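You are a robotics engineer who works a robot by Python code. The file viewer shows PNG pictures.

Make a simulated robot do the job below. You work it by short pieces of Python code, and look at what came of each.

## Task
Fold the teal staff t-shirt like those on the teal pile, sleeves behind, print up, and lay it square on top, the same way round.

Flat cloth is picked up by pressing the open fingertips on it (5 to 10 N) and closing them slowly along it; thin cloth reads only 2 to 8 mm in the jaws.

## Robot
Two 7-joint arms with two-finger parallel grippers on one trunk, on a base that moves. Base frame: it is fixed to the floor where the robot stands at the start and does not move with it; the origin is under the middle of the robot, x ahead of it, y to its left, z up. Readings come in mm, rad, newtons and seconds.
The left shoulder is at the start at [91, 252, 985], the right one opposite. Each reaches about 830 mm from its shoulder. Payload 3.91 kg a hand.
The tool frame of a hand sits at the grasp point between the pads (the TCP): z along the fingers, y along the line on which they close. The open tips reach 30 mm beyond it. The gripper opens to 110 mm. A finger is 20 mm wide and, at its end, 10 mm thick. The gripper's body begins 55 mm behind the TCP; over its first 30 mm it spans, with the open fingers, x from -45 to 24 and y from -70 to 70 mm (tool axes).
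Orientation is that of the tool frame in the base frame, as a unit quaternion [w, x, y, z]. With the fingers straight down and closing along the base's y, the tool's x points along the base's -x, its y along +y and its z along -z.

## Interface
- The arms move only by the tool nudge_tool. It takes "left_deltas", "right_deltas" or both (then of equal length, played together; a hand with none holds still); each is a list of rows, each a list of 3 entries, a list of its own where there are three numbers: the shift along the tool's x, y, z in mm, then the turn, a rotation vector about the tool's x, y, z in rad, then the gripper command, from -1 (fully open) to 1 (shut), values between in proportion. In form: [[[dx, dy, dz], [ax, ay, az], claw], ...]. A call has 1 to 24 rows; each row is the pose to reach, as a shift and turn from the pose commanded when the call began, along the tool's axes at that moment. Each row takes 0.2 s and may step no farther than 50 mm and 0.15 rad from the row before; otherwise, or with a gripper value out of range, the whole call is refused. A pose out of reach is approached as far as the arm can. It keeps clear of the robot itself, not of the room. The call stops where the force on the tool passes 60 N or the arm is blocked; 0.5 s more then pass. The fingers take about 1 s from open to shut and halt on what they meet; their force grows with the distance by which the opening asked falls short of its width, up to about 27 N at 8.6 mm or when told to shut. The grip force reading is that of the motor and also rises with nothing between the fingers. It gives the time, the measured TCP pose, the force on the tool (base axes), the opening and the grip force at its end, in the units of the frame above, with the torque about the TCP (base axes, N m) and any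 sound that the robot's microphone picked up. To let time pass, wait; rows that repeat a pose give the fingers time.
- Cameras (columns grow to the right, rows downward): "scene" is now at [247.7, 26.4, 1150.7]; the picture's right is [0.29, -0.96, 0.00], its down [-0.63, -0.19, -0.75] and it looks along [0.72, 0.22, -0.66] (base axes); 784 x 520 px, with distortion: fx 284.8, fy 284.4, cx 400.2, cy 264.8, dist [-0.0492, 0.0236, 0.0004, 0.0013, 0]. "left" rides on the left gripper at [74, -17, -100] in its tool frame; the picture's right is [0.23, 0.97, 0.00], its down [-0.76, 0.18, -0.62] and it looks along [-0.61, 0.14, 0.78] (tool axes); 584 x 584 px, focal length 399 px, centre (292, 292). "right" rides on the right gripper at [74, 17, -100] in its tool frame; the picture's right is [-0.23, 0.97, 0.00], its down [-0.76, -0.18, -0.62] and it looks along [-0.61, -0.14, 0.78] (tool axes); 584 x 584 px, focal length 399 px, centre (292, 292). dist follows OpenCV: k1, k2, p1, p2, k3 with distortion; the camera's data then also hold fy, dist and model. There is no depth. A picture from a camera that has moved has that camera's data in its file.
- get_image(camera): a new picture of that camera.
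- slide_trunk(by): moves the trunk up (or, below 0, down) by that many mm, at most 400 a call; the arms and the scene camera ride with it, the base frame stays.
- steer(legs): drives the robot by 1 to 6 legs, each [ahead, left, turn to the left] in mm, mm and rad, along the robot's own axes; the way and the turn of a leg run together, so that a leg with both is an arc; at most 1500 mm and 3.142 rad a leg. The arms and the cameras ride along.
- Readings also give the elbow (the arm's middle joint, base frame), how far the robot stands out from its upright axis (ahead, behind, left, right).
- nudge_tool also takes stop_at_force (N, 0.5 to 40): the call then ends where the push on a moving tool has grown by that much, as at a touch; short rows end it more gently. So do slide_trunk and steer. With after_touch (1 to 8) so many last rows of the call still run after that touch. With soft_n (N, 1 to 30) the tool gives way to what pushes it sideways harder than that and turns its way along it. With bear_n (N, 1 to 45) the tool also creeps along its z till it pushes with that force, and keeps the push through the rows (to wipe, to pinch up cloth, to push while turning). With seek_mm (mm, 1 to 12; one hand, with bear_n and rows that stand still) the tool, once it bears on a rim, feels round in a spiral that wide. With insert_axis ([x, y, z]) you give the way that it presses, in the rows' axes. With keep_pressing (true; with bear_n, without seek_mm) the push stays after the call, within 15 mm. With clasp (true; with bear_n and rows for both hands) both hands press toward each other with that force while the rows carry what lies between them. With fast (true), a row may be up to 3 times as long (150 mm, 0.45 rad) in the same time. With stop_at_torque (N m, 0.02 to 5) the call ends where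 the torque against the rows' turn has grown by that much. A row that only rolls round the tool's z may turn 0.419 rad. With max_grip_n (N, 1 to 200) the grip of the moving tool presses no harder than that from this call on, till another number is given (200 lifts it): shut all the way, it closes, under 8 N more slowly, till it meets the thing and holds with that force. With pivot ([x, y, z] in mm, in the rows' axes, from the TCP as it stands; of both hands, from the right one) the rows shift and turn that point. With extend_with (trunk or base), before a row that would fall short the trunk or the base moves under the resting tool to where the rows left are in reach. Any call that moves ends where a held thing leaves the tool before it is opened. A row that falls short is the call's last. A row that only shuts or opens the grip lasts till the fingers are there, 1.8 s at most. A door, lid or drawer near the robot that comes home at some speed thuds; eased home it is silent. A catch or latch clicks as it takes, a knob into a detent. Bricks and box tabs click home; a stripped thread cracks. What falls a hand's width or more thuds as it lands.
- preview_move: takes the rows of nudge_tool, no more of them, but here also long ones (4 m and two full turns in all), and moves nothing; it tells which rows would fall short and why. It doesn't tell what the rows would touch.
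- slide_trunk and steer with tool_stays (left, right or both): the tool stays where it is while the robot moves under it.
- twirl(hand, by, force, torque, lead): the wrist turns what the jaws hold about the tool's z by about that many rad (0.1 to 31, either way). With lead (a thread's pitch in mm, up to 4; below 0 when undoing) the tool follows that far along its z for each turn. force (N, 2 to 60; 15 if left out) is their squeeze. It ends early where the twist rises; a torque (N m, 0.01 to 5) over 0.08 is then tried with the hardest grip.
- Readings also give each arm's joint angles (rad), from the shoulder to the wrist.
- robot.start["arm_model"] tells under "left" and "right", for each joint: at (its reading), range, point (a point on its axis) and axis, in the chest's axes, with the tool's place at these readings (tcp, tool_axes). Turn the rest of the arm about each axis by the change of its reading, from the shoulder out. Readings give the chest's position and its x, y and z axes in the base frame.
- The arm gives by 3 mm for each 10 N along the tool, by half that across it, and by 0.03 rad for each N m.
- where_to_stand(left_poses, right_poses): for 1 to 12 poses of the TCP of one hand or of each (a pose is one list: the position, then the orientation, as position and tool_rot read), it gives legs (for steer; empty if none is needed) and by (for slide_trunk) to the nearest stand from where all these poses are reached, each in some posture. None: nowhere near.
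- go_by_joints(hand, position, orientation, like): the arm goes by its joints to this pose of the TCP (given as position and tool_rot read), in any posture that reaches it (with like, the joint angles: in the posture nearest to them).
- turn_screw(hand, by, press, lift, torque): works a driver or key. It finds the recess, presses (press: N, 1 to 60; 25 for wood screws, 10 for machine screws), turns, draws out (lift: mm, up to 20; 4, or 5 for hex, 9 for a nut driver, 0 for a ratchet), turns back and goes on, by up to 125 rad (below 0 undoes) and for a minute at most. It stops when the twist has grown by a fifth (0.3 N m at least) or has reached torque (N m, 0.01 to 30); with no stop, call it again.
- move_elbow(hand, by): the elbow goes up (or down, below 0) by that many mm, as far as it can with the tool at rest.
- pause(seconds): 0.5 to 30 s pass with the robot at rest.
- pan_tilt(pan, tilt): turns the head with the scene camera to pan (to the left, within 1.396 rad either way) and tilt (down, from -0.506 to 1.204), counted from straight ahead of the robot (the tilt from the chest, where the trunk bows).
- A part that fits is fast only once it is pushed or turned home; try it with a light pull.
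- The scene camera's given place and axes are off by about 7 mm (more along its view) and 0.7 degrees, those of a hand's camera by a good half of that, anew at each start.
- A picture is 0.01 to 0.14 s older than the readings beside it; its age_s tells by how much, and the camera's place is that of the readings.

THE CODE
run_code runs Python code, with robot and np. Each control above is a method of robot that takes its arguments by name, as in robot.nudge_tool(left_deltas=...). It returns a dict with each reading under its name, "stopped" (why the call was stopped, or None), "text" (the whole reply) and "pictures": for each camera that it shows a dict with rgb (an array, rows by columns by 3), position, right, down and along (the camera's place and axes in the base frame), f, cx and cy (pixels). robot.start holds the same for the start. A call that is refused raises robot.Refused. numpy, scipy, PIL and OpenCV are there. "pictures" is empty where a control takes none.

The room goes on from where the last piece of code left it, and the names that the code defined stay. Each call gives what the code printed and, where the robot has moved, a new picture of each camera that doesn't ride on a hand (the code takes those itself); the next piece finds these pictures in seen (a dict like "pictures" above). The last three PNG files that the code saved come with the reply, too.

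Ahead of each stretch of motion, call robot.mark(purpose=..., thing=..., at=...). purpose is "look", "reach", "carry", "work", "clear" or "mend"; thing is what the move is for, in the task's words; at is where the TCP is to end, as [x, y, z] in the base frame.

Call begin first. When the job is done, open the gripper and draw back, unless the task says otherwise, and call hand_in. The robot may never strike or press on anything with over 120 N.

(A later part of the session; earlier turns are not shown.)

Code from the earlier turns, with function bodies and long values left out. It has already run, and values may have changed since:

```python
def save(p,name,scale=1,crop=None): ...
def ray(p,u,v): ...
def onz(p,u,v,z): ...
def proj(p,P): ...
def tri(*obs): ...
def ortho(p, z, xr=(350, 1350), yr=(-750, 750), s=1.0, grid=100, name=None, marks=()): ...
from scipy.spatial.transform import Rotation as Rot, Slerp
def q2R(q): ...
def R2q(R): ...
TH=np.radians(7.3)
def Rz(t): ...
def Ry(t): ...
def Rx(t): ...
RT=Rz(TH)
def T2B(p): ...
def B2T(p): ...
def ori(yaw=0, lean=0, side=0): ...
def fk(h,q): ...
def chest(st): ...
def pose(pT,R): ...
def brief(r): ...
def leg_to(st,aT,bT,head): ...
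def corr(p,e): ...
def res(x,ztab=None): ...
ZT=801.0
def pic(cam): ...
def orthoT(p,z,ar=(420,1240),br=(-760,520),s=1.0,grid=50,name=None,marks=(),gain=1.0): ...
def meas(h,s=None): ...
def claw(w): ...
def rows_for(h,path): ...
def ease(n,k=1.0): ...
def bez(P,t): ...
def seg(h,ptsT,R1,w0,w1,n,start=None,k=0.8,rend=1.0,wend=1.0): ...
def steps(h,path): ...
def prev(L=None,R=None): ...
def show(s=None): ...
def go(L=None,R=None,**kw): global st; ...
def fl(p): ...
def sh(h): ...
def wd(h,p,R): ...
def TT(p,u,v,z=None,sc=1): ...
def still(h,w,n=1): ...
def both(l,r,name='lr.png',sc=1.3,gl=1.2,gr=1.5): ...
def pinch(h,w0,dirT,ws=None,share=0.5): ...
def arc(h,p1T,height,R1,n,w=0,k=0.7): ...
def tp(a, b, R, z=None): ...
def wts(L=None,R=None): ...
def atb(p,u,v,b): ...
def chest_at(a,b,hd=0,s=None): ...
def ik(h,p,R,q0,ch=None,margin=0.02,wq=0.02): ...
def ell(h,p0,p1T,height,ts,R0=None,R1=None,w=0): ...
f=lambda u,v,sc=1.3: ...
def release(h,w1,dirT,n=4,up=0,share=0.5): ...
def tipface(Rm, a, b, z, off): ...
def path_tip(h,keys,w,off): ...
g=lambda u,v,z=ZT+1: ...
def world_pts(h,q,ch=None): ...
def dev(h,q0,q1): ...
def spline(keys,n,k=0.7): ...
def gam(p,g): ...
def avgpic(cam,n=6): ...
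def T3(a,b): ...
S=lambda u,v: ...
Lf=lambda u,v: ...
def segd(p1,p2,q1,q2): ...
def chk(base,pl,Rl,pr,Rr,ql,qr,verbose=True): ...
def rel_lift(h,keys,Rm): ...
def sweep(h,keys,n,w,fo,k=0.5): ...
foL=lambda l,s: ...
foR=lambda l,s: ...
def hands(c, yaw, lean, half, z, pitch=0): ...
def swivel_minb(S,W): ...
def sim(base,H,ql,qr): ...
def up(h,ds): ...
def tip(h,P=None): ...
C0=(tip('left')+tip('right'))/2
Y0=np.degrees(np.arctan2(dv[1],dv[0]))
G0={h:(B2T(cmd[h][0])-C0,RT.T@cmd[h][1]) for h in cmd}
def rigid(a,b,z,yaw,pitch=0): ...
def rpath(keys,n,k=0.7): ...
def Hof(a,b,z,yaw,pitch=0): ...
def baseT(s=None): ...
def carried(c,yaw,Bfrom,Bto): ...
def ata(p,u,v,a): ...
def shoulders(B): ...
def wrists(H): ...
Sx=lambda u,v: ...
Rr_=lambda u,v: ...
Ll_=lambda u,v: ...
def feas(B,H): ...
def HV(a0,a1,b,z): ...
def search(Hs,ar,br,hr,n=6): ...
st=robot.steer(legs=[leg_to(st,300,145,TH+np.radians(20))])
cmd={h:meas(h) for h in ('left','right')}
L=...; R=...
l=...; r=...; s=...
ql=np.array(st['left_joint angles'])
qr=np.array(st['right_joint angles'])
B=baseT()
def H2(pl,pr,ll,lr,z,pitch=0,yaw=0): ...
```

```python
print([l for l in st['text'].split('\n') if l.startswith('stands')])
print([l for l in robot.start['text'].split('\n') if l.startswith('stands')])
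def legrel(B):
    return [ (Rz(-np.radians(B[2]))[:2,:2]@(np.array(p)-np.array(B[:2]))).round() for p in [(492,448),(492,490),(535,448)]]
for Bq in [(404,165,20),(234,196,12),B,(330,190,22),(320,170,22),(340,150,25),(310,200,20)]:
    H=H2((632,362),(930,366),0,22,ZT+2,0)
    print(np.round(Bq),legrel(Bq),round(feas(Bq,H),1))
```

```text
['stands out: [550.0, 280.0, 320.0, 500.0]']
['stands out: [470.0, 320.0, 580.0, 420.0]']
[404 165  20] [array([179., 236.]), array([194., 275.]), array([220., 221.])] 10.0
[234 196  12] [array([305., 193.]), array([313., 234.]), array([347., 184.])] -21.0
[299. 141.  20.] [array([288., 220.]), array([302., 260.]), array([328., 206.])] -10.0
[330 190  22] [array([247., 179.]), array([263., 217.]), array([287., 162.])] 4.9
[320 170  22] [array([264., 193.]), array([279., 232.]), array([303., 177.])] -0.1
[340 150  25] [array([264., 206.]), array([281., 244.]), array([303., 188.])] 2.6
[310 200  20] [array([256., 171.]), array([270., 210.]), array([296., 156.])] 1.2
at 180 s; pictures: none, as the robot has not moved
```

```python
def legok(Bq):
    x,y=legrel(Bq)[0]; return (x>292 or y>258 or (x>280 and y>215)) and np.hypot(x,y)>325
def search2(Hs,ar,br,hr,n=4):
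    out=[]
    for a in ar:
        for b in br:
            for hd in hr:
                if legok((a,b,hd)) and a<=445-1.9*abs(hd): out.append((float(round(min(feas((a,b,hd),H) for H in Hs),1)),a,b,hd))
    out.sort(reverse=True); return out[:n]
for bb in (362,340):
  for far,lr in [(880,20),(930,25),(930,32)]:
    for pitch in (0,-5):
        H=H2((632,bb),(far,bb+4),0,lr,ZT+2,pitch)
        print(bb,far,lr,pitch,search2([H],range(240,420,10),range(60,260,10),range(5,50,5),3))
```

```text
362 880 20 0 [(24.5, 360, 140, 40), (23.6, 360, 150, 40), (23.2, 350, 140, 40)]
362 880 20 -5 [(22.9, 360, 150, 40), (22.0, 340, 160, 40), (21.6, 350, 150, 40)]
362 930 25 0 [(21.3, 360, 150, 40), (19.9, 350, 150, 40), (19.9, 340, 160, 40)]
362 930 25 -5 [(19.9, 350, 140, 45), (19.1, 350, 150, 45), (18.5, 340, 140, 45)]
362 930 32 0 [(23.0, 360, 150, 40), (21.7, 350, 150, 40), (21.2, 360, 140, 40)]
362 930 32 -5 [(20.1, 350, 140, 45), (20.0, 360, 150, 40), (19.8, 350, 130, 45)]
340 880 20 0 [(24.5, 360, 120, 40), (23.4, 360, 130, 40), (23.2, 350, 120, 40)]
340 880 20 -5 [(24.4, 360, 140, 40), (23.3, 360, 150, 40), (23.2, 360, 130, 40)]
340 930 25 0 [(22.2, 360, 140, 40), (21.7, 360, 130, 40), (21.0, 360, 150, 40)]
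340 930 25 -5 [(22.1, 360, 150, 40), (20.7, 350, 150, 40), (20.3, 360, 140, 40)]
340 930 32 0 [(23.4, 360, 130, 40), (22.2, 360, 140, 40), (22.1, 350, 130, 40)]
340 930 32 -5 [(23.3, 360, 150, 40), (22.2, 360, 140, 40), (22.0, 350, 150, 40)]
at 180 s; pictures: none, as the robot has not moved
```

```python
B5=(335,118,35)
H=H2((632,362),(925,366),0,25,ZT+2,-5)
print(feas(B5,H),legrel(B5)); sim(B5,H,ql,qr)
Hhi=H2((632,350),(925,354),0,25,ZT+110,-5)
# the same hand poses, as they stand before the base has turned
def back(H,Bto,Bfrom):
    out=[]
    for p,R_ in ((H[0],H[1]),(H[2],H[3])):
        c,dy=carried(p[:2],0,Bto,Bfrom); out+=[np.array([c[0],c[1],p[2]]),Rz(np.radians(dy))@R_]
    return out
Hb=back(Hhi,B5,B); print(Hb[0].round(),Hb[2].round()); sim(B,Hb,ql,qr)
robot.mark(purpose='mend',thing='teal staff t-shirt',at=list(map(float,T2B(H[0]))))
def rel_then(h,pT,R1,w1,n,lift=70,nrel=3):
    p0,R0=cmd[h]
    rows=[(p0,R0,w) for w in np.linspace(0,w1,nrel+1)[1:]]
    return rows+seg(h,[B2T(p0)+[0,0,lift],pT],R1,w1,w1,n,k=0.7)
L=rel_then('left',Hb[0],Hb[1],44,9); R=rel_then('right',Hb[2],Hb[3],44,9)
r=prev(L,R)
```

```text
4.501368164252909 [array([318., 180.]), array([342., 215.]), array([353., 156.])]
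(335, 118, 35) L [ 1.5  0.3 -1.9  1.7  1.3 -1.2  0.8] 0 474 | R [ 1.5  0.1 -1.9  0.8 -2.   1.2  1.6] 0 610 elb [ 758.  115. 1136.] minb 98 gap 192 head 349
[645. 293. 941.] [917. 226. 938.]
(np.float64(298.5752407204467), np.float64(141.30702611238857), np.float64(20.31656572530568)) L [ 1.7  0.3 -1.7  1.8  1.4 -1.4  0.9] 0 436 | R [ 1.8  0.2 -1.9  1.2 -1.9  1.3  1.7] 0 568 elb [ 734.  -11. 1207.] minb -23 gap 198 head 300
L (np.float64(46.7), 0.093)
R (np.float64(34.7), 0.048)
every row is in reach
at 180 s; pictures: scene
```

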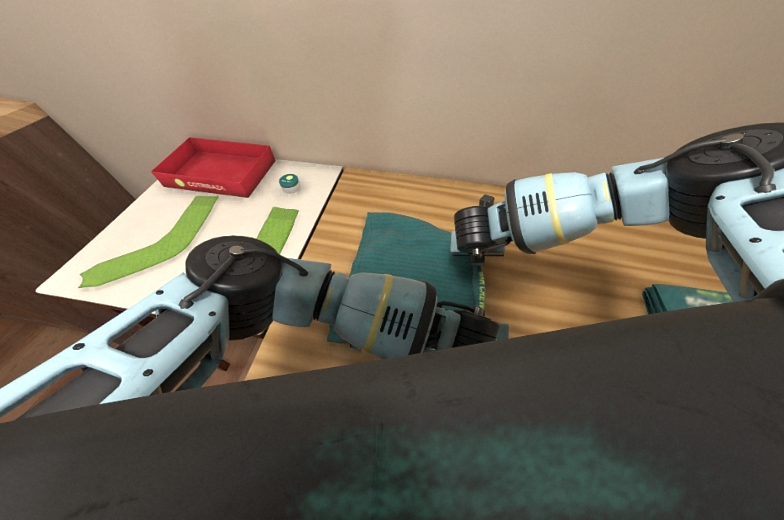

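```python
B5=(345,118,37)
Hb=back(Hhi,B5,B)
L=rel_then('left',Hb[0],Hb[1],44,9); R=rel_then('right',Hb[2],Hb[3],44,9)
print(steps('left',L),steps('right',R))
go(L,R)
st=robot.steer(legs=[leg_to(st,B5[0],B5[1],TH+np.radians(B5[2]))])
cmd={h:meas(h) for h in ('left','right')}; show()
s=avgpic('scene',3); save(gam(s,1.3),'s.png',1.6)
l=avgpic('left',2); r=avgpic('right',2); both(l,r)
orthoT(s,ZT+10,ar=(520,1100),br=(-100,560),s=1.5,grid=50,gain=1.5,name='o.png')
```

```text
(np.float64(44.9), 0.096) (np.float64(30.8), 0.053)
left T [640.3 282.7 941.2] z [-0.024 -0.085 -0.996] y [ 0.285  0.955 -0.088] F [-0.3, 0.3, 0.7] M [-0.04, -0.04, 0.01] w 43.8 g 0.0 
   q [1.759, 0.302, -1.822, 1.854, 1.496, -1.258, 0.913] elb [ 514.  568. 1208.]
right T [910.  205.9 938. ] z [ 0.379 -0.195 -0.905] y [-0.279 -0.956  0.089] F [0.5, -0.5, -0.6] M [0.06, 0.04, 0.03] w 44.4 g 0.1 
   q [1.789, 0.276, -1.929, 1.257, -1.918, 1.346, 1.719] elb [ 739.  -30. 1214.]
t 188.4 stopped None base [299. 141.] 0.355 chest z 1237.7 ["left joints allow a turn about the tool's z of: [3.84, -2.094]", "right joints allow a turn about the tool's z of: [1.396, -4.712]", 'stops so far: 1']
left T [631.9 353.  940.8] z [ 0.001 -0.086 -0.996] y [-0.003  0.996 -0.086] F [-0.2, 0.3, 0.1] M [-0.04, -0.03, -0.01] w 43.8 g 0.1 
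   q [1.759, 0.298, -1.824, 1.852, 1.496, -1.26, 0.915] elb [ 429.  589. 1208.]
right T [911.9 357.5 937.6] z [ 0.418 -0.076 -0.905] y [ 0.007 -0.996  0.087] F [0.7, -0.4, -0.6] M [0.04, 0.07, 0.03] w 44.4 g 0.0 
   q [1.789, 0.274, -1.929, 1.255, -1.918, 1.346, 1.719] elb [ 815.   82. 1214.]
t 190.1 stopped None base [343. 117.] 0.651 chest z 1237.5 ['stops so far: 1']
at 190 s; pictures: scene, s.png, lr.png, o.png
```

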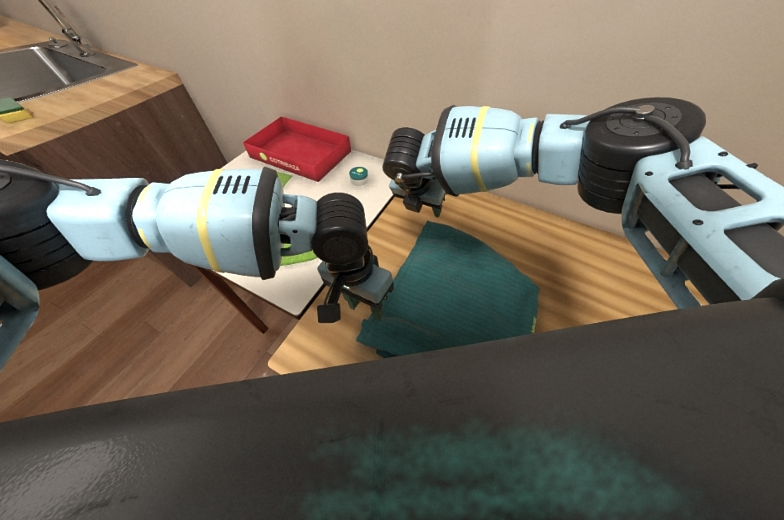

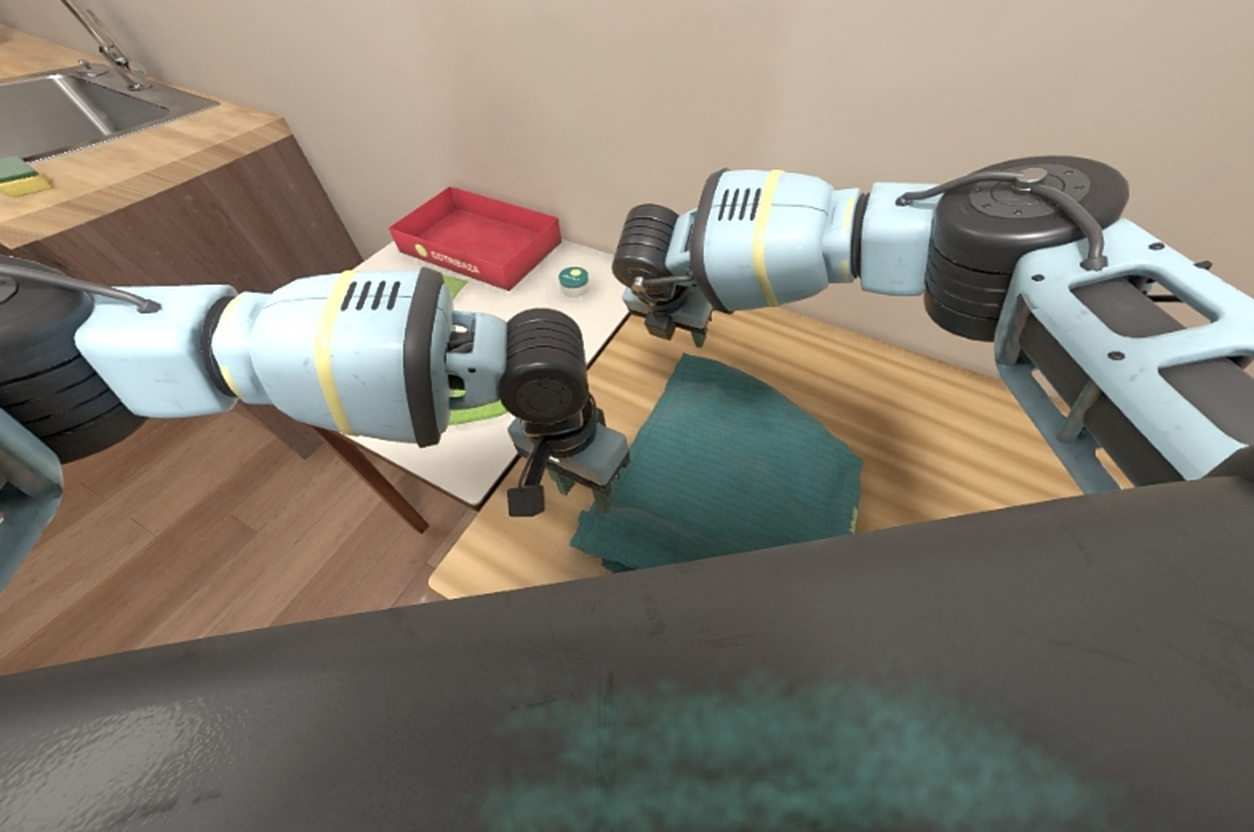

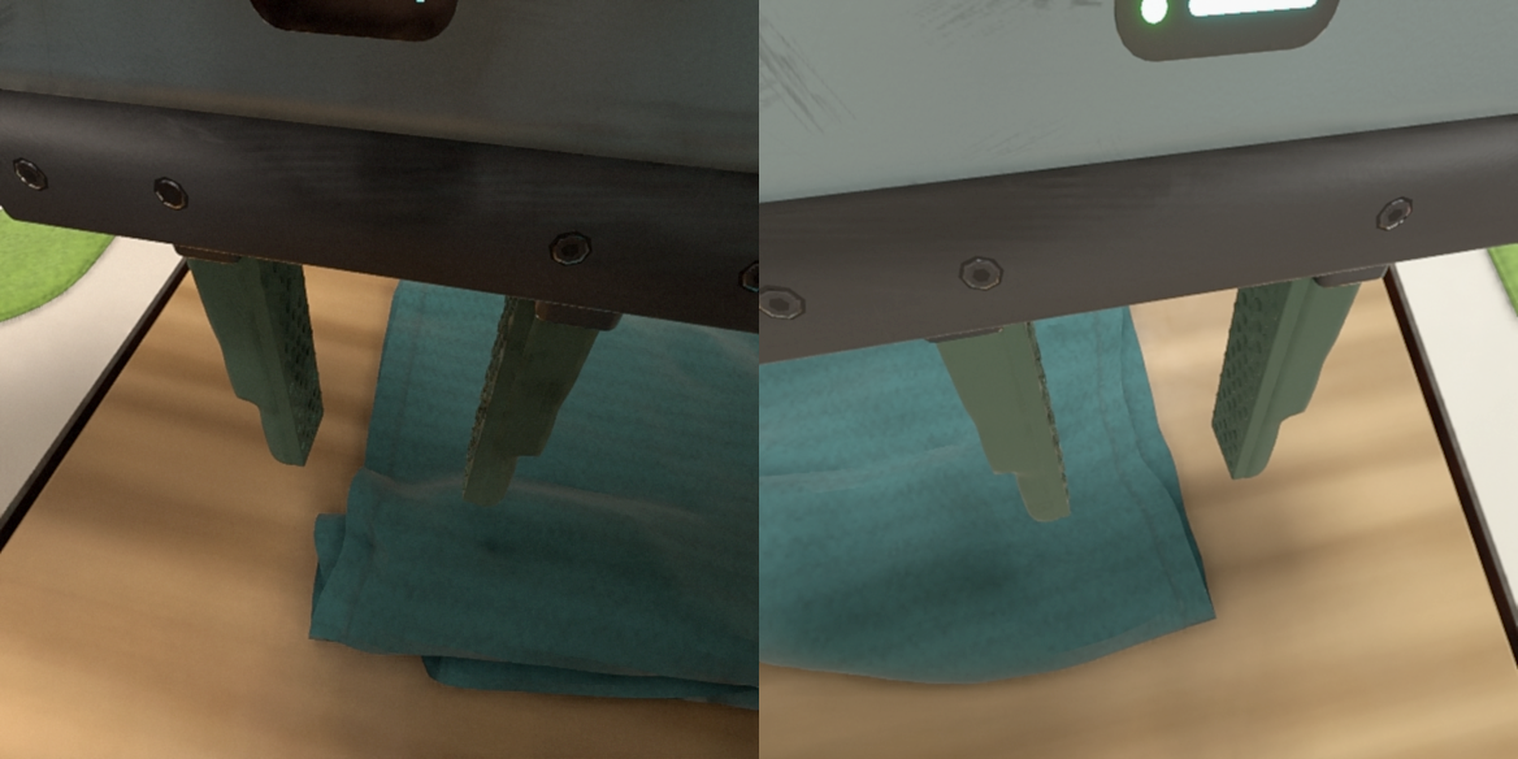

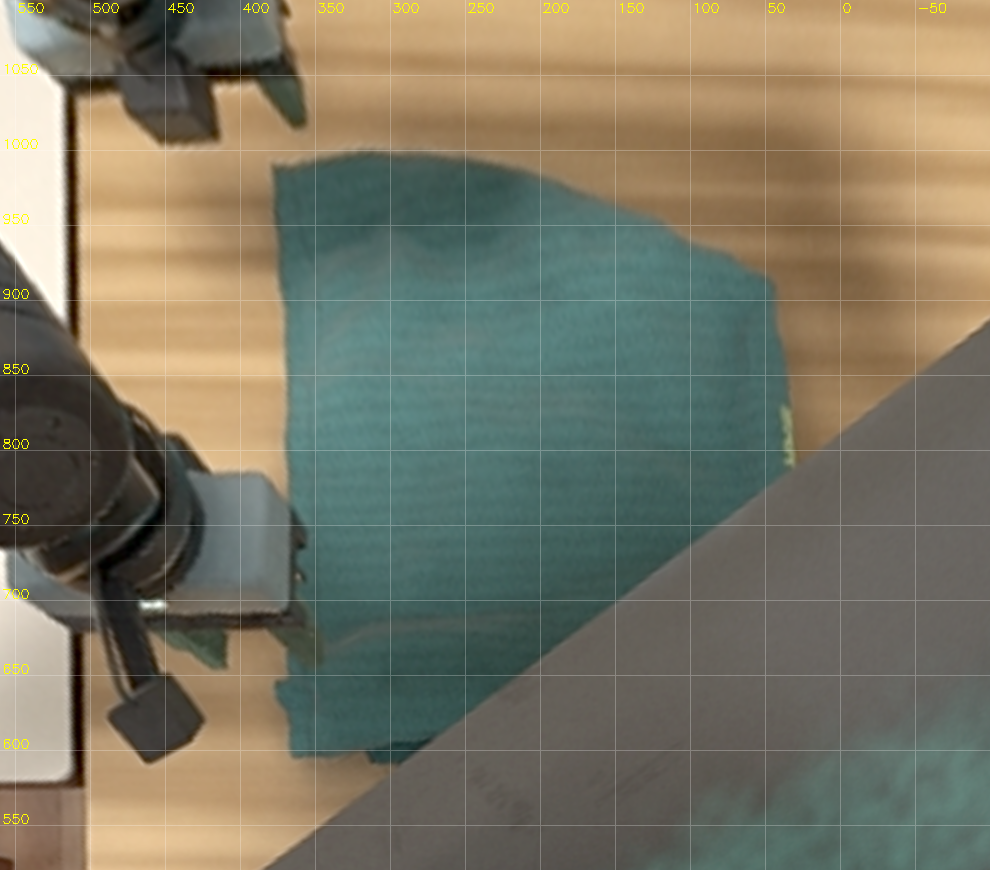

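```python
orthoT(l,ZT+6,ar=(560,760),br=(230,450),s=4,grid=20,gain=2.0,name='ol.png')
orthoT(r,ZT+6,ar=(840,1040),br=(230,450),s=4,grid=20,gain=1.6,name='or.png')
```

```text
at 190 s; pictures: ol.png, or.png
```

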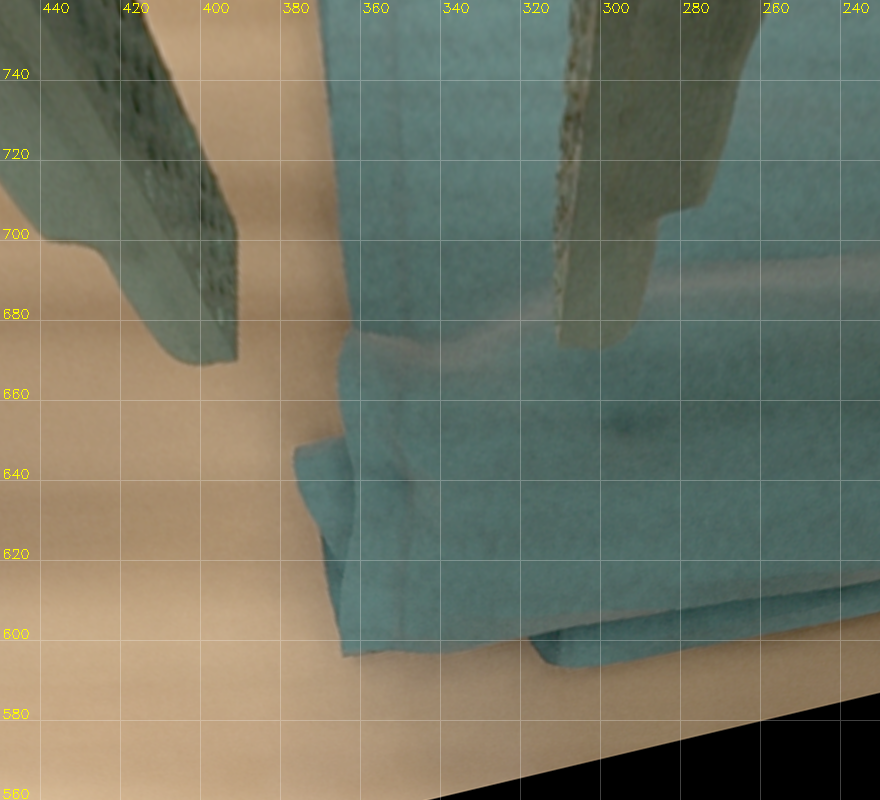

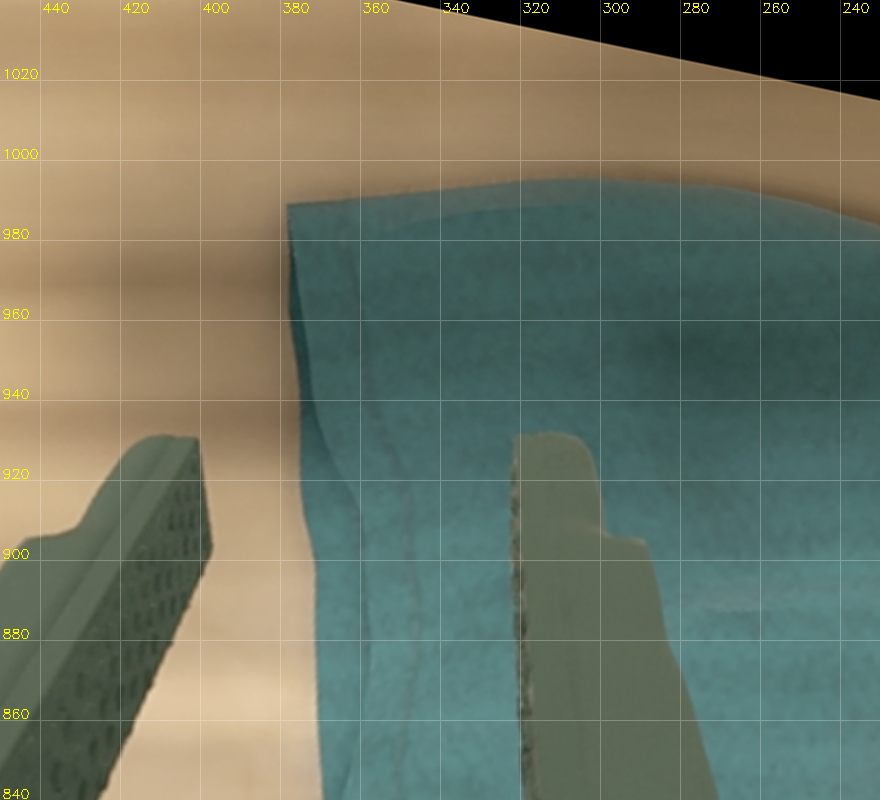

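```python
H=H2((621,359),(956,365),0,29,ZT+9,-5)
ql=np.array(st['left_joint angles']); qr=np.array(st['right_joint angles']); sim(baseT(),H,ql,qr)
L=seg('left',[H[0]+[0,0,40],H[0]],H[1],44,44,6); R=seg('right',[H[2]+[0,0,40],H[2]+[0,0,4]],H[3],44,44,6)
r=prev(L,R)
if 'every row' in r['text']:
    go(L,R)
    go(still('left',44,6),still('right',44,6),bear_n=6)
    l=avgpic('left',2); r=avgpic('right',2); both(l,r,gl=1.6)
    print(tip('left').round(1),tip('right').round(1))
```

```text
(np.float64(343.05466961243127), np.float64(117.05871884274828), np.float64(37.27611646117804)) L [ 1.6  0.3 -1.9  1.7  1.3 -1.1  0.9] 0 458 | R [ 1.6  0.1 -2.   0.9 -2.   1.2  1.7] 0 603 elb [ 783.  117. 1145.] minb 93 gap 221 head 336
L (np.float64(25.0), 0.001)
R (np.float64(25.7), 0.017)
every row is in reach
left T [620.8 361.9 839.4] z [ 0.001 -0.082 -0.997] y [-0.001  0.997 -0.082] F [-0.4, 0.2, 0.2] M [-0.04, -0.07, 0.01] w 43.8 g 0.1 
   q [1.593, 0.286, -1.943, 1.74, 1.325, -1.127, 0.883] elb [ 423.  581. 1151.]
right T [940.6 367.7 840.6] z [ 0.482 -0.078 -0.873] y [-0.003 -0.996  0.088] F [0.7, -0.4, -0.8] M [0.04, 0.05, 0.03] w 44.4 g 0.1 
   q [1.588, 0.134, -1.984, 0.901, -2.032, 1.166, 1.665] elb [ 783.  115. 1147.]
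t 191.7 stopped None base [343. 117.] 0.651 chest z 1237.7 ["left joints allow a turn about the tool's z of: [3.84, -2.967]", "right joints allow a turn about the tool's z of: [1.396, -4.712]", 'stops so far: 1']
left T [621.  360.7 832.2] z [ 0.003 -0.084 -0.996] y [-0.003  0.996 -0.084] F [0.4, 0.8, 5.0] M [-0.17, -0.17, 0.05] w 43.8 g 0.0 
   q [1.576, 0.283, -1.946, 1.723, 1.314, -1.115, 0.878] elb [ 423.  579. 1146.]
right T [947.8 366.3 828.9] z [ 0.483 -0.073 -0.873] y [-0.002 -0.997  0.082] F [-1.6, -2.6, 7.6] M [0.16, 0.11, 0.05] w 43.8 g 0.1 
   q [1.557, 0.115, -1.983, 0.826, -2.032, 1.127, 1.628] elb [ 777.  119. 1137.]
t 193.5 stopped None base [343. 117.] 0.651 chest z 1238.2 ["left joints allow a turn about the tool's z of: [3.84, -2.967]", "right joints allow a turn about the tool's z of: [1.396, -4.538]", 'stops so far: 1']
[621.1 358.2 802.3] [962.3 364.2 802.7]
at 194 s; pictures: scene, lr.png
```

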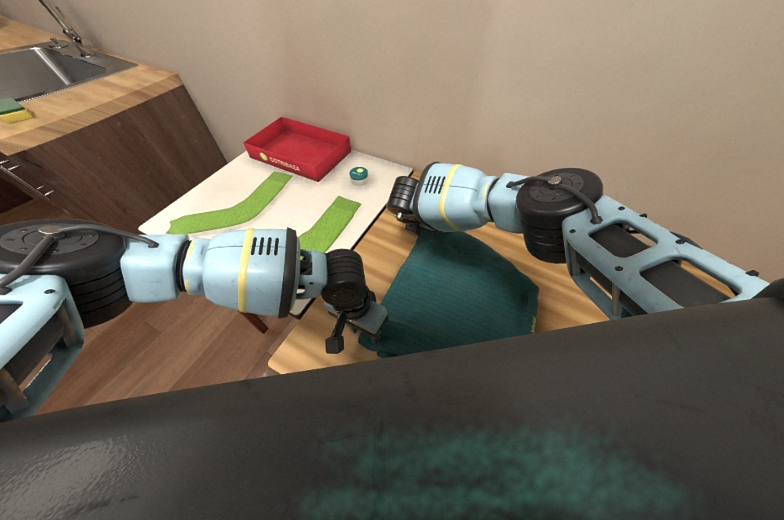

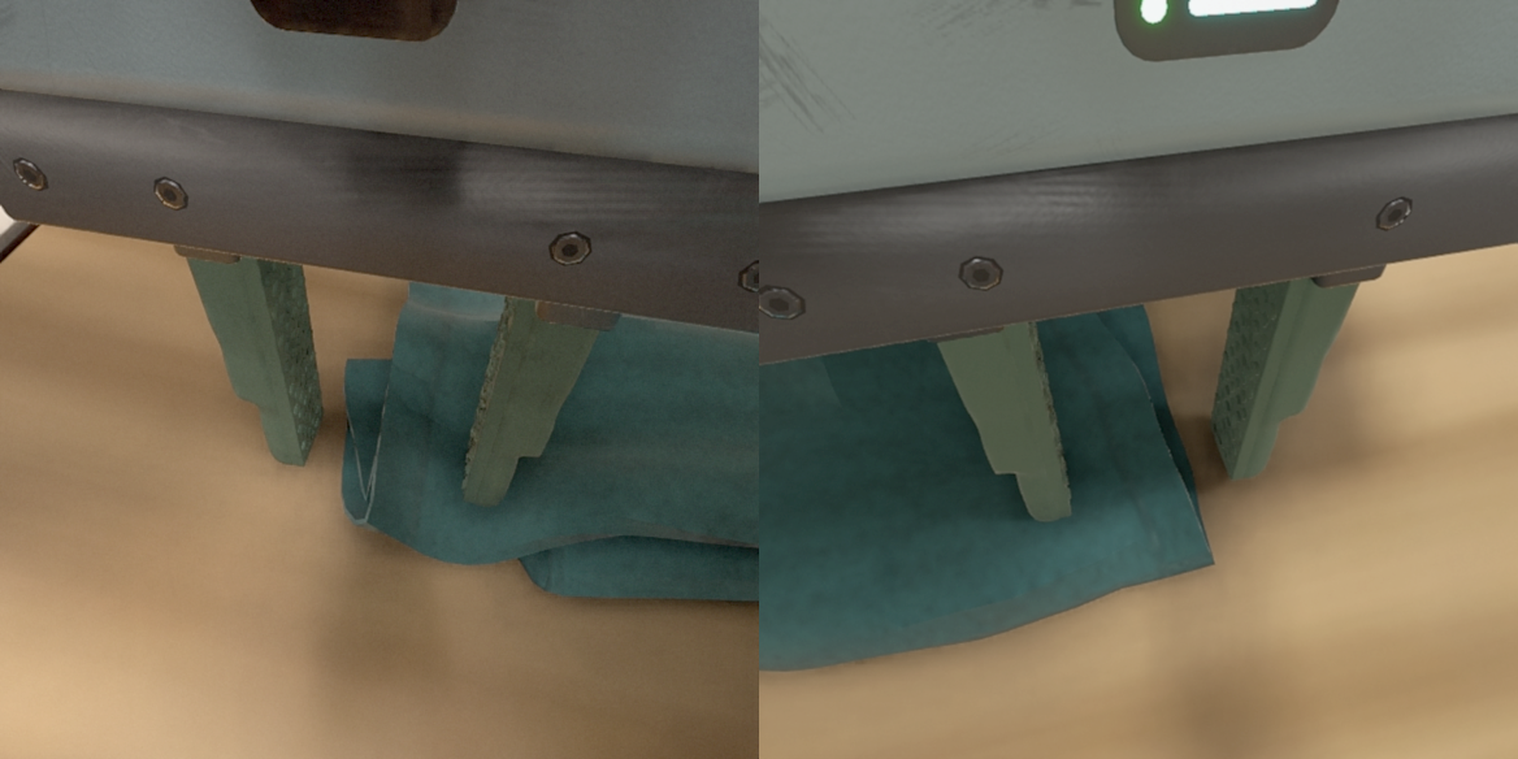

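```python
def pinch2(h,w0,dirT,dz=0,share=0.5,ws=None):
    P=pinch(h,w0,dirT,ws,share); n=len(P)
    return [(p+np.array([0,0,dz*min(1,(i+1)/3)]),R_,w) for i,(p,R_,w) in enumerate(P)]
L=pinch2('left',44,[0,-1,0],-0.7); R=pinch2('right',44,[0,-1,0],0)
go(L,R)
l=avgpic('left',2); r=avgpic('right',2); both(l,r,gl=1.6)
```

```text
left T [621.3 342.3 833.5] z [ 0.003 -0.082 -0.997] y [-0.005  0.997 -0.082] F [-1.5, 3.0, 10.0] M [-0.04, -0.09, 0.01] w 4.2 g 27.4 
   q [1.567, 0.244, -1.939, 1.731, 1.297, -1.133, 0.929] elb [ 432.  571. 1142.]
right T [948.7 347.2 828.5] z [ 0.491 -0.074 -0.868] y [ 0.001 -0.996  0.086] F [-0.1, 1.2, 6.3] M [0.03, 0.02, 0.05] w 3.6 g 27.1 
   q [1.576, 0.188, -2.002, 0.951, -2.066, 1.136, 1.689] elb [ 792.  100. 1143.]
t 196.8 stopped None base [343. 117.] 0.651 chest z 1238.0 ["left joints allow a turn about the tool's z of: [3.84, -2.967]", "right joints allow a turn about the tool's z of: [1.396, -4.712]", 'stops so far: 1']
at 197 s; pictures: scene, lr.png
```

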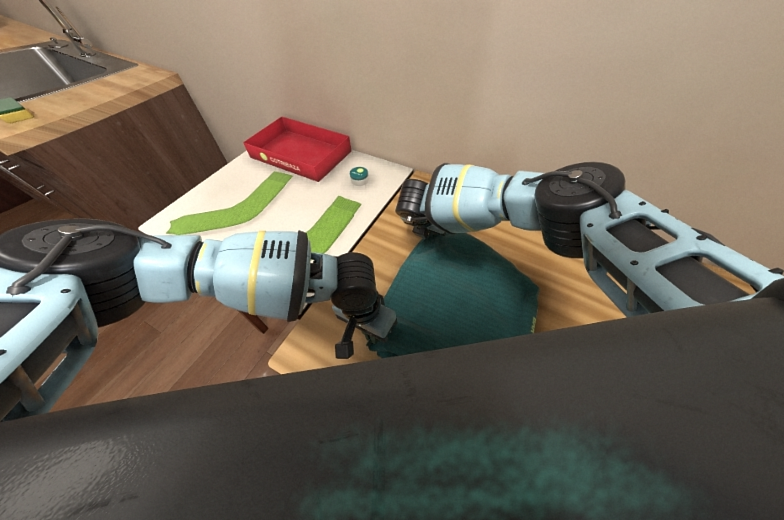

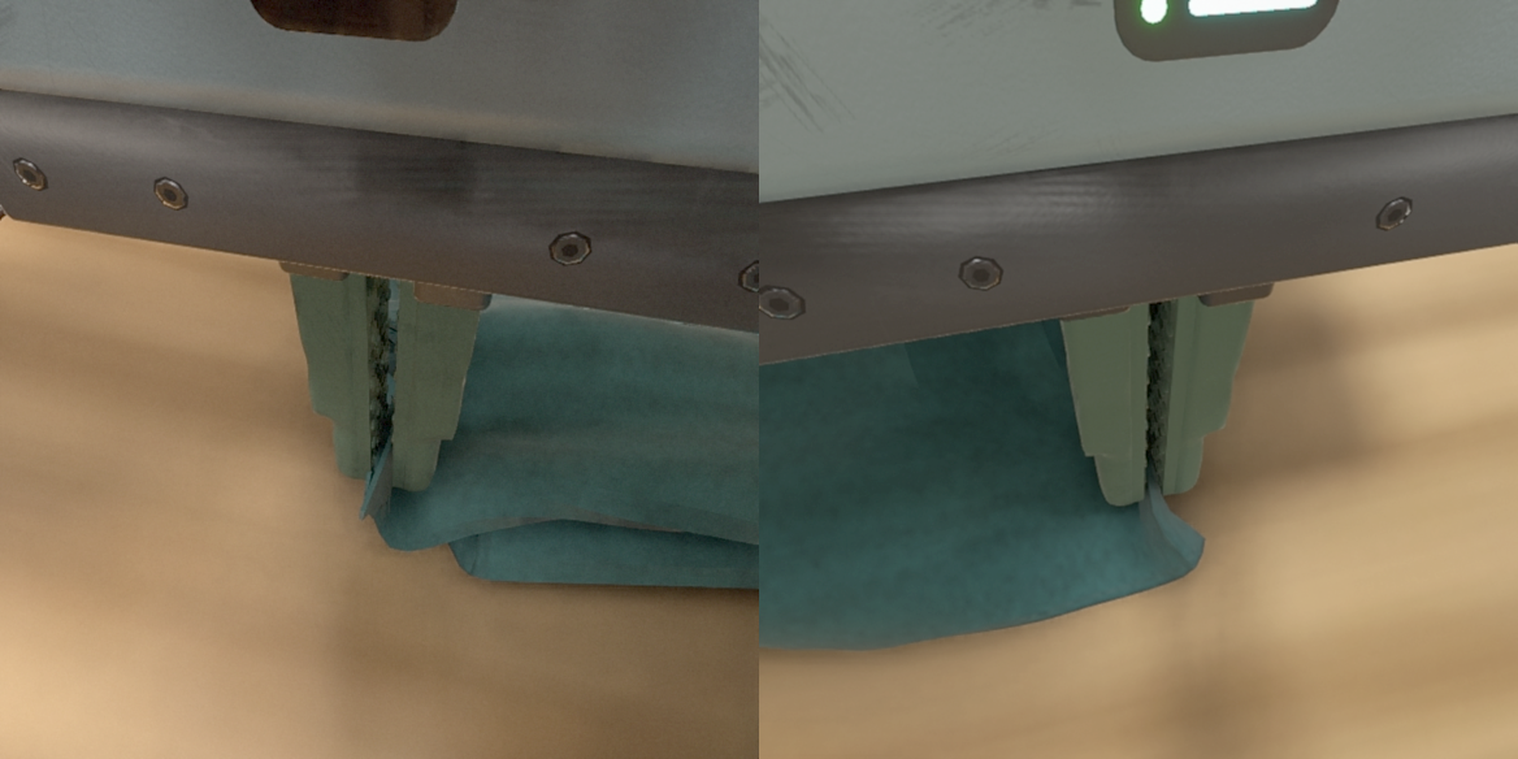

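```python
def regrip():
    global G0,Y0,C0
    tl,tr=tip('left'),tip('right'); C0=(tl+tr)/2; d=tr-tl; Y0=np.degrees(np.arctan2(d[1],d[0]))
    G0={h:(B2T(cmd[h][0])-C0,RT.T@cmd[h][1]) for h in ('left','right')}
    print('C0',C0.round(1),'Y0',round(Y0,2),'len',np.linalg.norm(d).round(1))
cmd={h:meas(h) for h in ('left','right')}
regrip()
B=baseT()
for bb,zz in [(250,170),(200,200),(150,220),(100,220)]:
    H=Hof(C0[0],bb,ZT+zz,Y0,0)
    print(bb,zz,round(feas(B,H),1),[ (Bq,round(float(feas(Bq,H)),1)) for Bq in [(380,60,22),(380,0,22),(380,-40,22),(380,-80,22)]])
for p in (0,-10,-20):
    He=Hof(C0[0],-282,ZT+20,Y0,p)
    print(p,search2([He],range(280,420,10),range(-340,-100,20),range(5,40,5),5))
    print([ (Bq,round(float(feas(Bq,He)),1)) for Bq in [(380,-216,22),(380,-260,22),(380,-300,22),(340,-260,22),(340,-300,22)]])
```

```text
C0 [792.4 342.4 803. ] Y0 0.85 len 342.1
250 170 17.1 [((380, 60, 22), 9.1), ((380, 0, 22), 2.9), ((380, -40, 22), -16.8), ((380, -80, 22), -18.7)]
200 200 9.2 [((380, 60, 22), 10.6), ((380, 0, 22), 8.1), ((380, -40, 22), 6.0), ((380, -80, 22), -6.3)]
150 220 1.1 [((380, 60, 22), -0.4), ((380, 0, 22), 7.9), ((380, -40, 22), 8.4), ((380, -80, 22), 7.7)]
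100 220 -7.1 [((380, 60, 22), -3.6), ((380, 0, 22), 0.6), ((380, -40, 22), 6.2), ((380, -80, 22), 8.8)]
0 [(24.6, 400, -320, 15), (24.5, 400, -300, 10), (24.5, 400, -340, 20), (24.3, 390, -320, 15), (24.1, 390, -340, 20)]
[((380, -216, 22), 1.6), ((380, -260, 22), 8.8), ((380, -300, 22), 15.5), ((340, -260, 22), 7.0), ((340, -300, 22), 13.5)]
-10 [(26.8, 390, -340, 25), (25.6, 380, -340, 25), (25.5, 390, -320, 20), (24.7, 400, -320, 20), (24.4, 410, -280, 15)]
[((380, -216, 22), 8.0), ((380, -260, 22), 15.3), ((380, -300, 22), 21.9), ((340, -260, 22), 13.2), ((340, -300, 22), 19.6)]
-20 [(26.8, 400, -280, 20), (26.3, 390, -300, 25), (25.6, 390, -280, 20), (25.6, 380, -300, 25), (25.4, 400, -260, 15)]
[((380, -216, 22), 14.2), ((380, -260, 22), 21.5), ((380, -300, 22), 22.8), ((340, -260, 22), 19.1), ((340, -300, 22), 16.0)]
at 197 s; pictures: none, as the robot has not moved
```

```python
ql=np.array(st['left_joint angles']); qr=np.array(st['right_joint angles'])
a0=C0[0]
a,b=sim(B,Hof(a0,280,ZT+130,Y0,0),ql,qr)
a,b=sim(B,Hof(a0,175,ZT+205,Y0,0),a,b)
a,b=sim((365,50,29),Hof(a0,175,ZT+205,Y0,0),a,b)
a,b=sim((385,-5,20),Hof(a0,175,ZT+205,Y0,0),a,b)
for bb,zz,p in [(-95,205,0),(-200,140,2),(-282,20,5)]:
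    a,b=sim((385,-275,20),Hof(a0,bb,ZT+zz,Y0,p),a,b)
```

```text
(np.float64(343.1538590566903), np.float64(117.04601238188813), np.float64(37.27611646117804)) L [ 1.8  0.2 -1.8  1.9  1.5 -1.3  1.1] 0 420 | R [ 1.9  0.5 -2.   1.5 -2.   1.3  1.8] 0 511 elb [ 840.   12. 1234.] minb -9 gap 234 head 237
(np.float64(343.1538590566903), np.float64(117.04601238188813), np.float64(37.27611646117804)) L [ 1.9 -0.1 -1.6  1.8  1.6 -1.4  1.3] 0 435 | R [ 2.   0.8 -2.   1.9 -2.   1.4  1.7] 0 429 elb [ 844. -104. 1275.] minb -115 gap 234 head 181
(365, 50, 29) L [ 1.9  0.2 -1.6  2.1  1.6 -1.4  1.4] 0 368 | R [ 2.   0.4 -1.9  1.6 -1.9  1.4  1.7] 0 493 elb [ 837. -105. 1272.] minb -115 gap 234 head 182
(385, -5, 20) L [ 1.9  0.6 -1.7  2.4  1.6 -1.4  1.4] 0 302 | R [ 1.9  0.  -1.8  1.2 -1.9  1.4  1.6] 0 558 elb [ 804. -104. 1258.] minb -111 gap 230 head 207
(385, -275, 20) L [ 1.9  0.6 -1.7  2.4  1.6 -1.4  1.4] 0 302 | R [ 1.9  0.  -1.8  1.2 -1.9  1.4  1.6] 0 558 elb [ 804. -374. 1258.] minb -381 gap 230 head 207
(385, -275, 20) L [ 1.8  0.2 -1.8  2.2  1.4 -1.4  1.7] 0 348 | R [ 1.9  0.4 -1.9  1.6 -2.1  1.3  1.7] 0 487 elb [ 828. -477. 1236.] minb -494 gap 233 head 161
(385, -275, 20) L [ 1.5 -0.1 -2.   1.8  1.2 -1.3  1.7] 0 439 | R [ 1.7  0.5 -2.   1.7 -2.4  1.1  1.8] 0 477 elb [ 822. -540. 1174.] minb -573 gap 232 head 225
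at 197 s; pictures: none, as the robot has not moved
```

```python
robot.mark(purpose='mend',thing='teal staff t-shirt',at=list(map(float,T2B([a0,-282,ZT+50]))))
L,R=rpath([(a0,C0[1],C0[2],Y0,0),(a0,330,ZT+55,Y0,0),(a0,280,ZT+135,Y0,0),(a0,185,ZT+190,Y0,0)],10,0.7)
r=prev(L,R)
if 'every row' in r['text']:
    go(L,R)
    s=avgpic('scene',2); save(gam(s,1.3),'s.png',1.6)
    l=avgpic('left',2); r=avgpic('right',2); both(l,r,gl=1.6)
```

```text
L (np.float64(42.5), 0.0)
R (np.float64(42.5), 0.0)
every row is in reach
left T [ 620.1  184.8 1018.4] z [ 0.003 -0.088 -0.996] y [-0.003  0.996 -0.088] F [-0.3, 0.7, -0.1] M [-0.08, -0.05, 0.0] w 4.2 g 26.9 
   q [1.833, -0.086, -1.658, 1.866, 1.583, -1.395, 1.304] elb [ 509.  488. 1235.]
right T [ 950.  189. 1015.] z [ 0.488 -0.076 -0.87 ] y [ 0.001 -0.996  0.087] F [0.7, -0.3, -1.0] M [0.01, 0.05, 0.04] w 3.6 g 27.1 
   q [2.004, 0.81, -1.977, 1.836, -2.023, 1.424, 1.73] elb [ 848.  -93. 1267.]
t 199.3 stopped None base [343. 117.] 0.651 chest z 1237.2 ["left joints allow a turn about the tool's z of: [4.189, -1.745]", "right joints allow a turn about the tool's z of: [1.396, -4.887]", 'stops so far: 1']
at 200 s; pictures: scene, s.png, lr.png
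```

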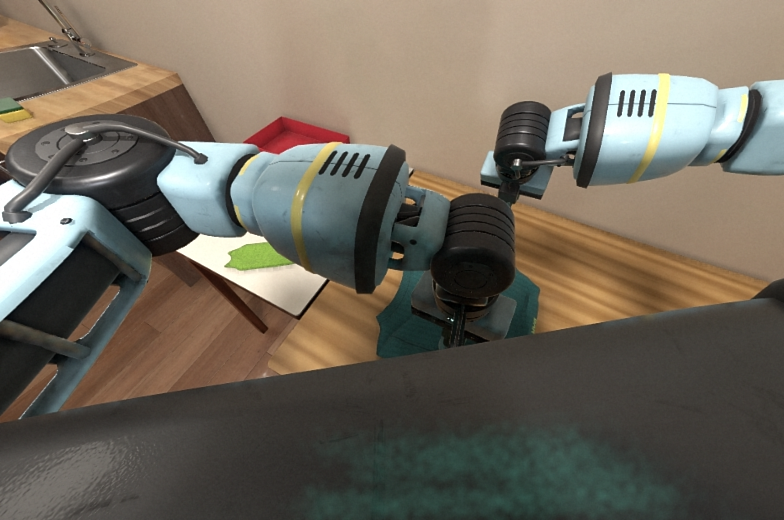

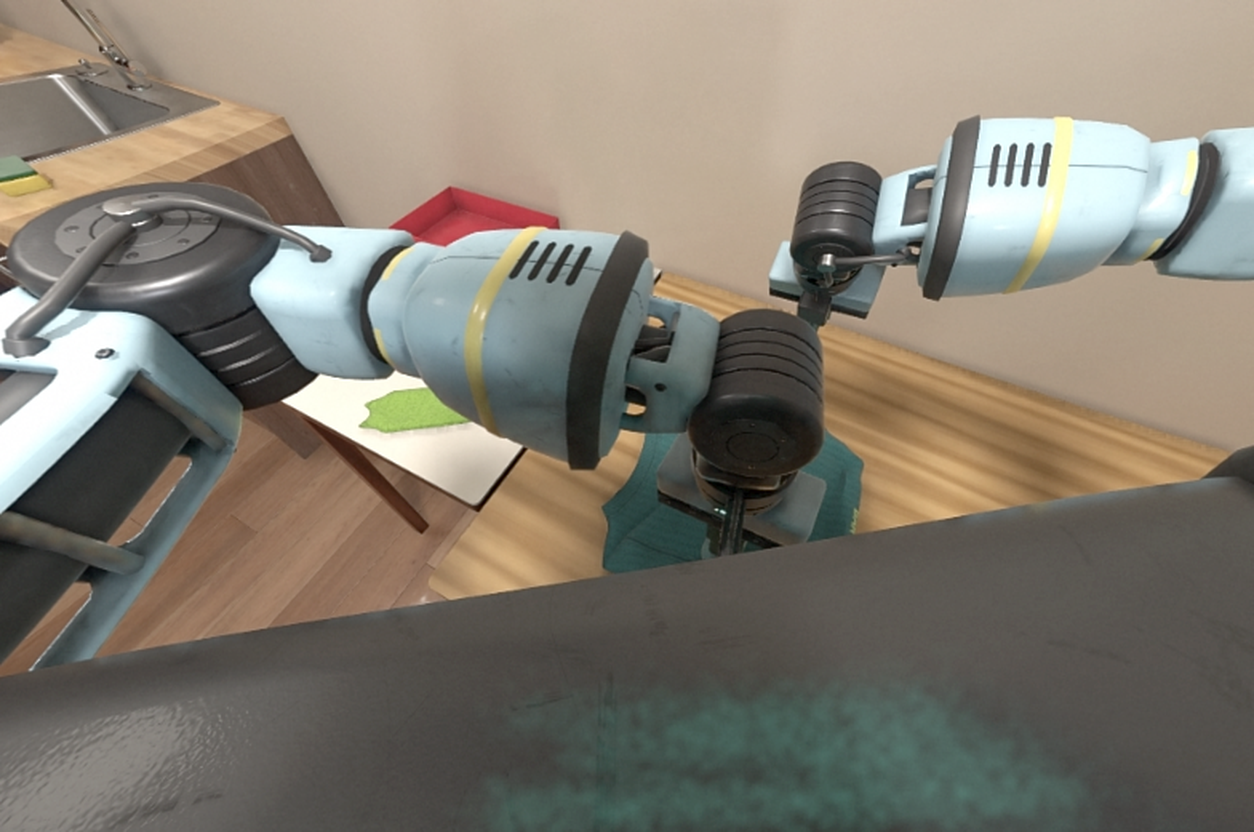

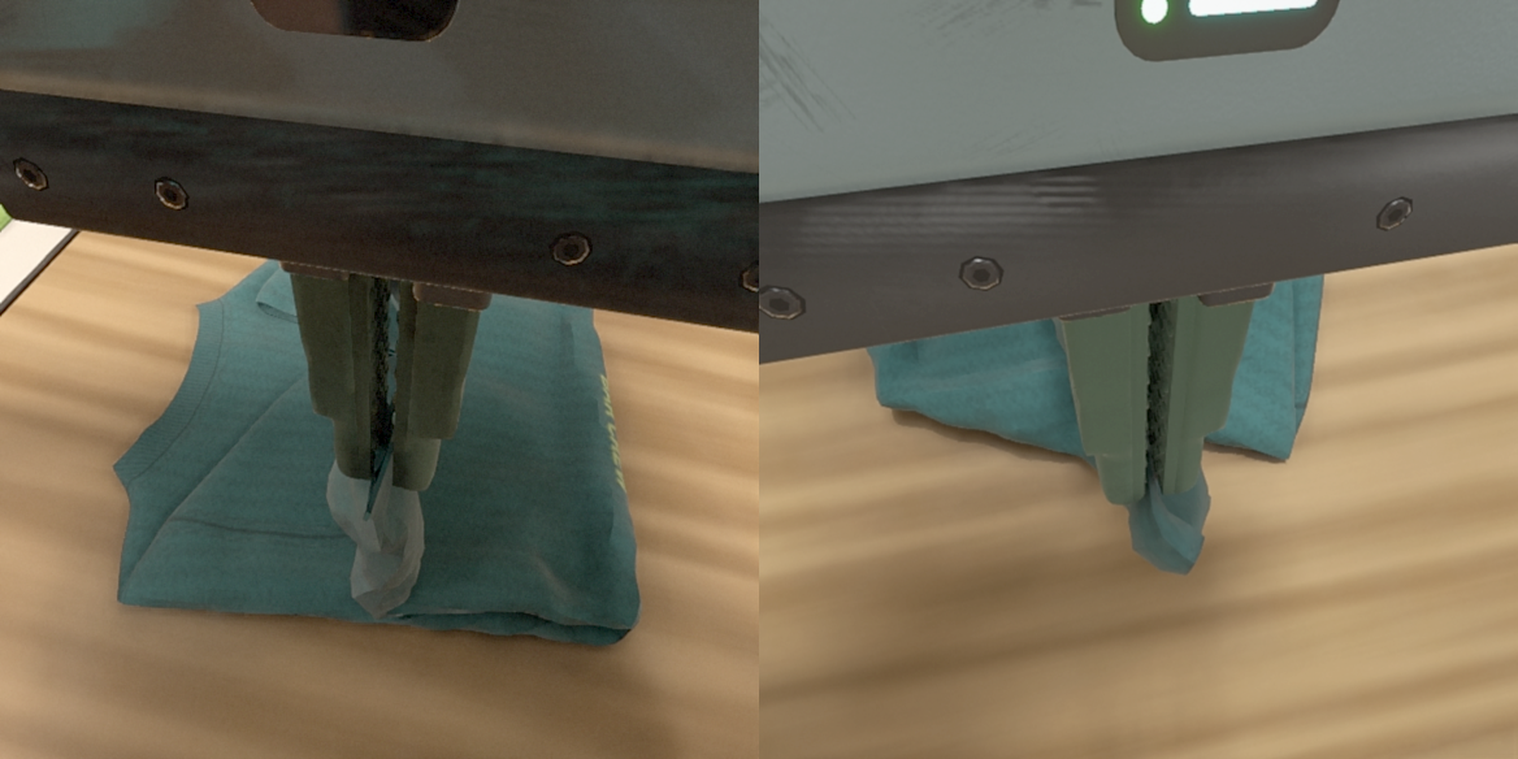

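```python
st=robot.steer(legs=[leg_to(st,365,5,TH+np.radians(21))],tool_stays='both')
cmd={h:meas(h) for h in ('left','right')}; show()
if not st['stopped']:
    Bn=baseT()
    st=robot.steer(legs=[leg_to(st,Bn[0],Bn[1]-285,TH+np.radians(Bn[2]))])
    cmd={h:meas(h) for h in ('left','right')}; show()
s=avgpic('scene',2); save(gam(s,1.3),'s.png',1.6)
l=avgpic('left',2); r=avgpic('right',2); both(l,r,gl=1.6)
print(tip('left').round(),tip('right').round())
```

```text
left T [ 620.9  184.6 1018.2] z [ 0.    -0.086 -0.996] y [ 0.003  0.996 -0.086] F [-0.1, 0.5, 0.2] M [-0.06, -0.03, 0.0] w 4.2 g 27.2 
   q [1.864, 0.531, -1.71, 2.267, 1.548, -1.372, 1.367] elb [ 531.  494. 1244.]
right T [ 950.7  188.2 1014.3] z [ 0.484 -0.077 -0.872] y [-0.003 -0.996  0.086] F [0.2, -0.8, -1.1] M [0.07, -0.02, 0.07] w 3.6 g 27.3 
   q [1.88, 0.056, -1.864, 1.155, -1.915, 1.374, 1.529] elb [ 788.  -90. 1246.]
t 203.8 stopped None base [364.  10.] 0.36 chest z 1237.9 ['stops so far: 1']
left T [ 623.4 -105.5 1018. ] z [-0.002 -0.086 -0.996] y [ 0.011  0.996 -0.086] F [0.0, 0.6, 0.2] M [-0.08, -0.02, 0.0] w 4.2 g 27.3 
   q [1.862, 0.532, -1.71, 2.267, 1.548, -1.372, 1.367] elb [ 536.  204. 1244.]
right T [ 953.4 -103.8 1014.2] z [ 0.484 -0.08  -0.872] y [-0.011 -0.996  0.086] F [0.2, -0.7, -1.2] M [0.06, -0.03, 0.07] w 3.6 g 27.2 
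   q [1.88, 0.056, -1.864, 1.155, -1.915, 1.374, 1.529] elb [ 788. -381. 1246.]
t 207.2 stopped None base [ 366. -278.] 0.36 chest z 1237.7 ['stops so far: 1']
[ 623. -108.  988.] [ 968. -106.  988.]
at 208 s; pictures: scene, s.png, lr.png
```

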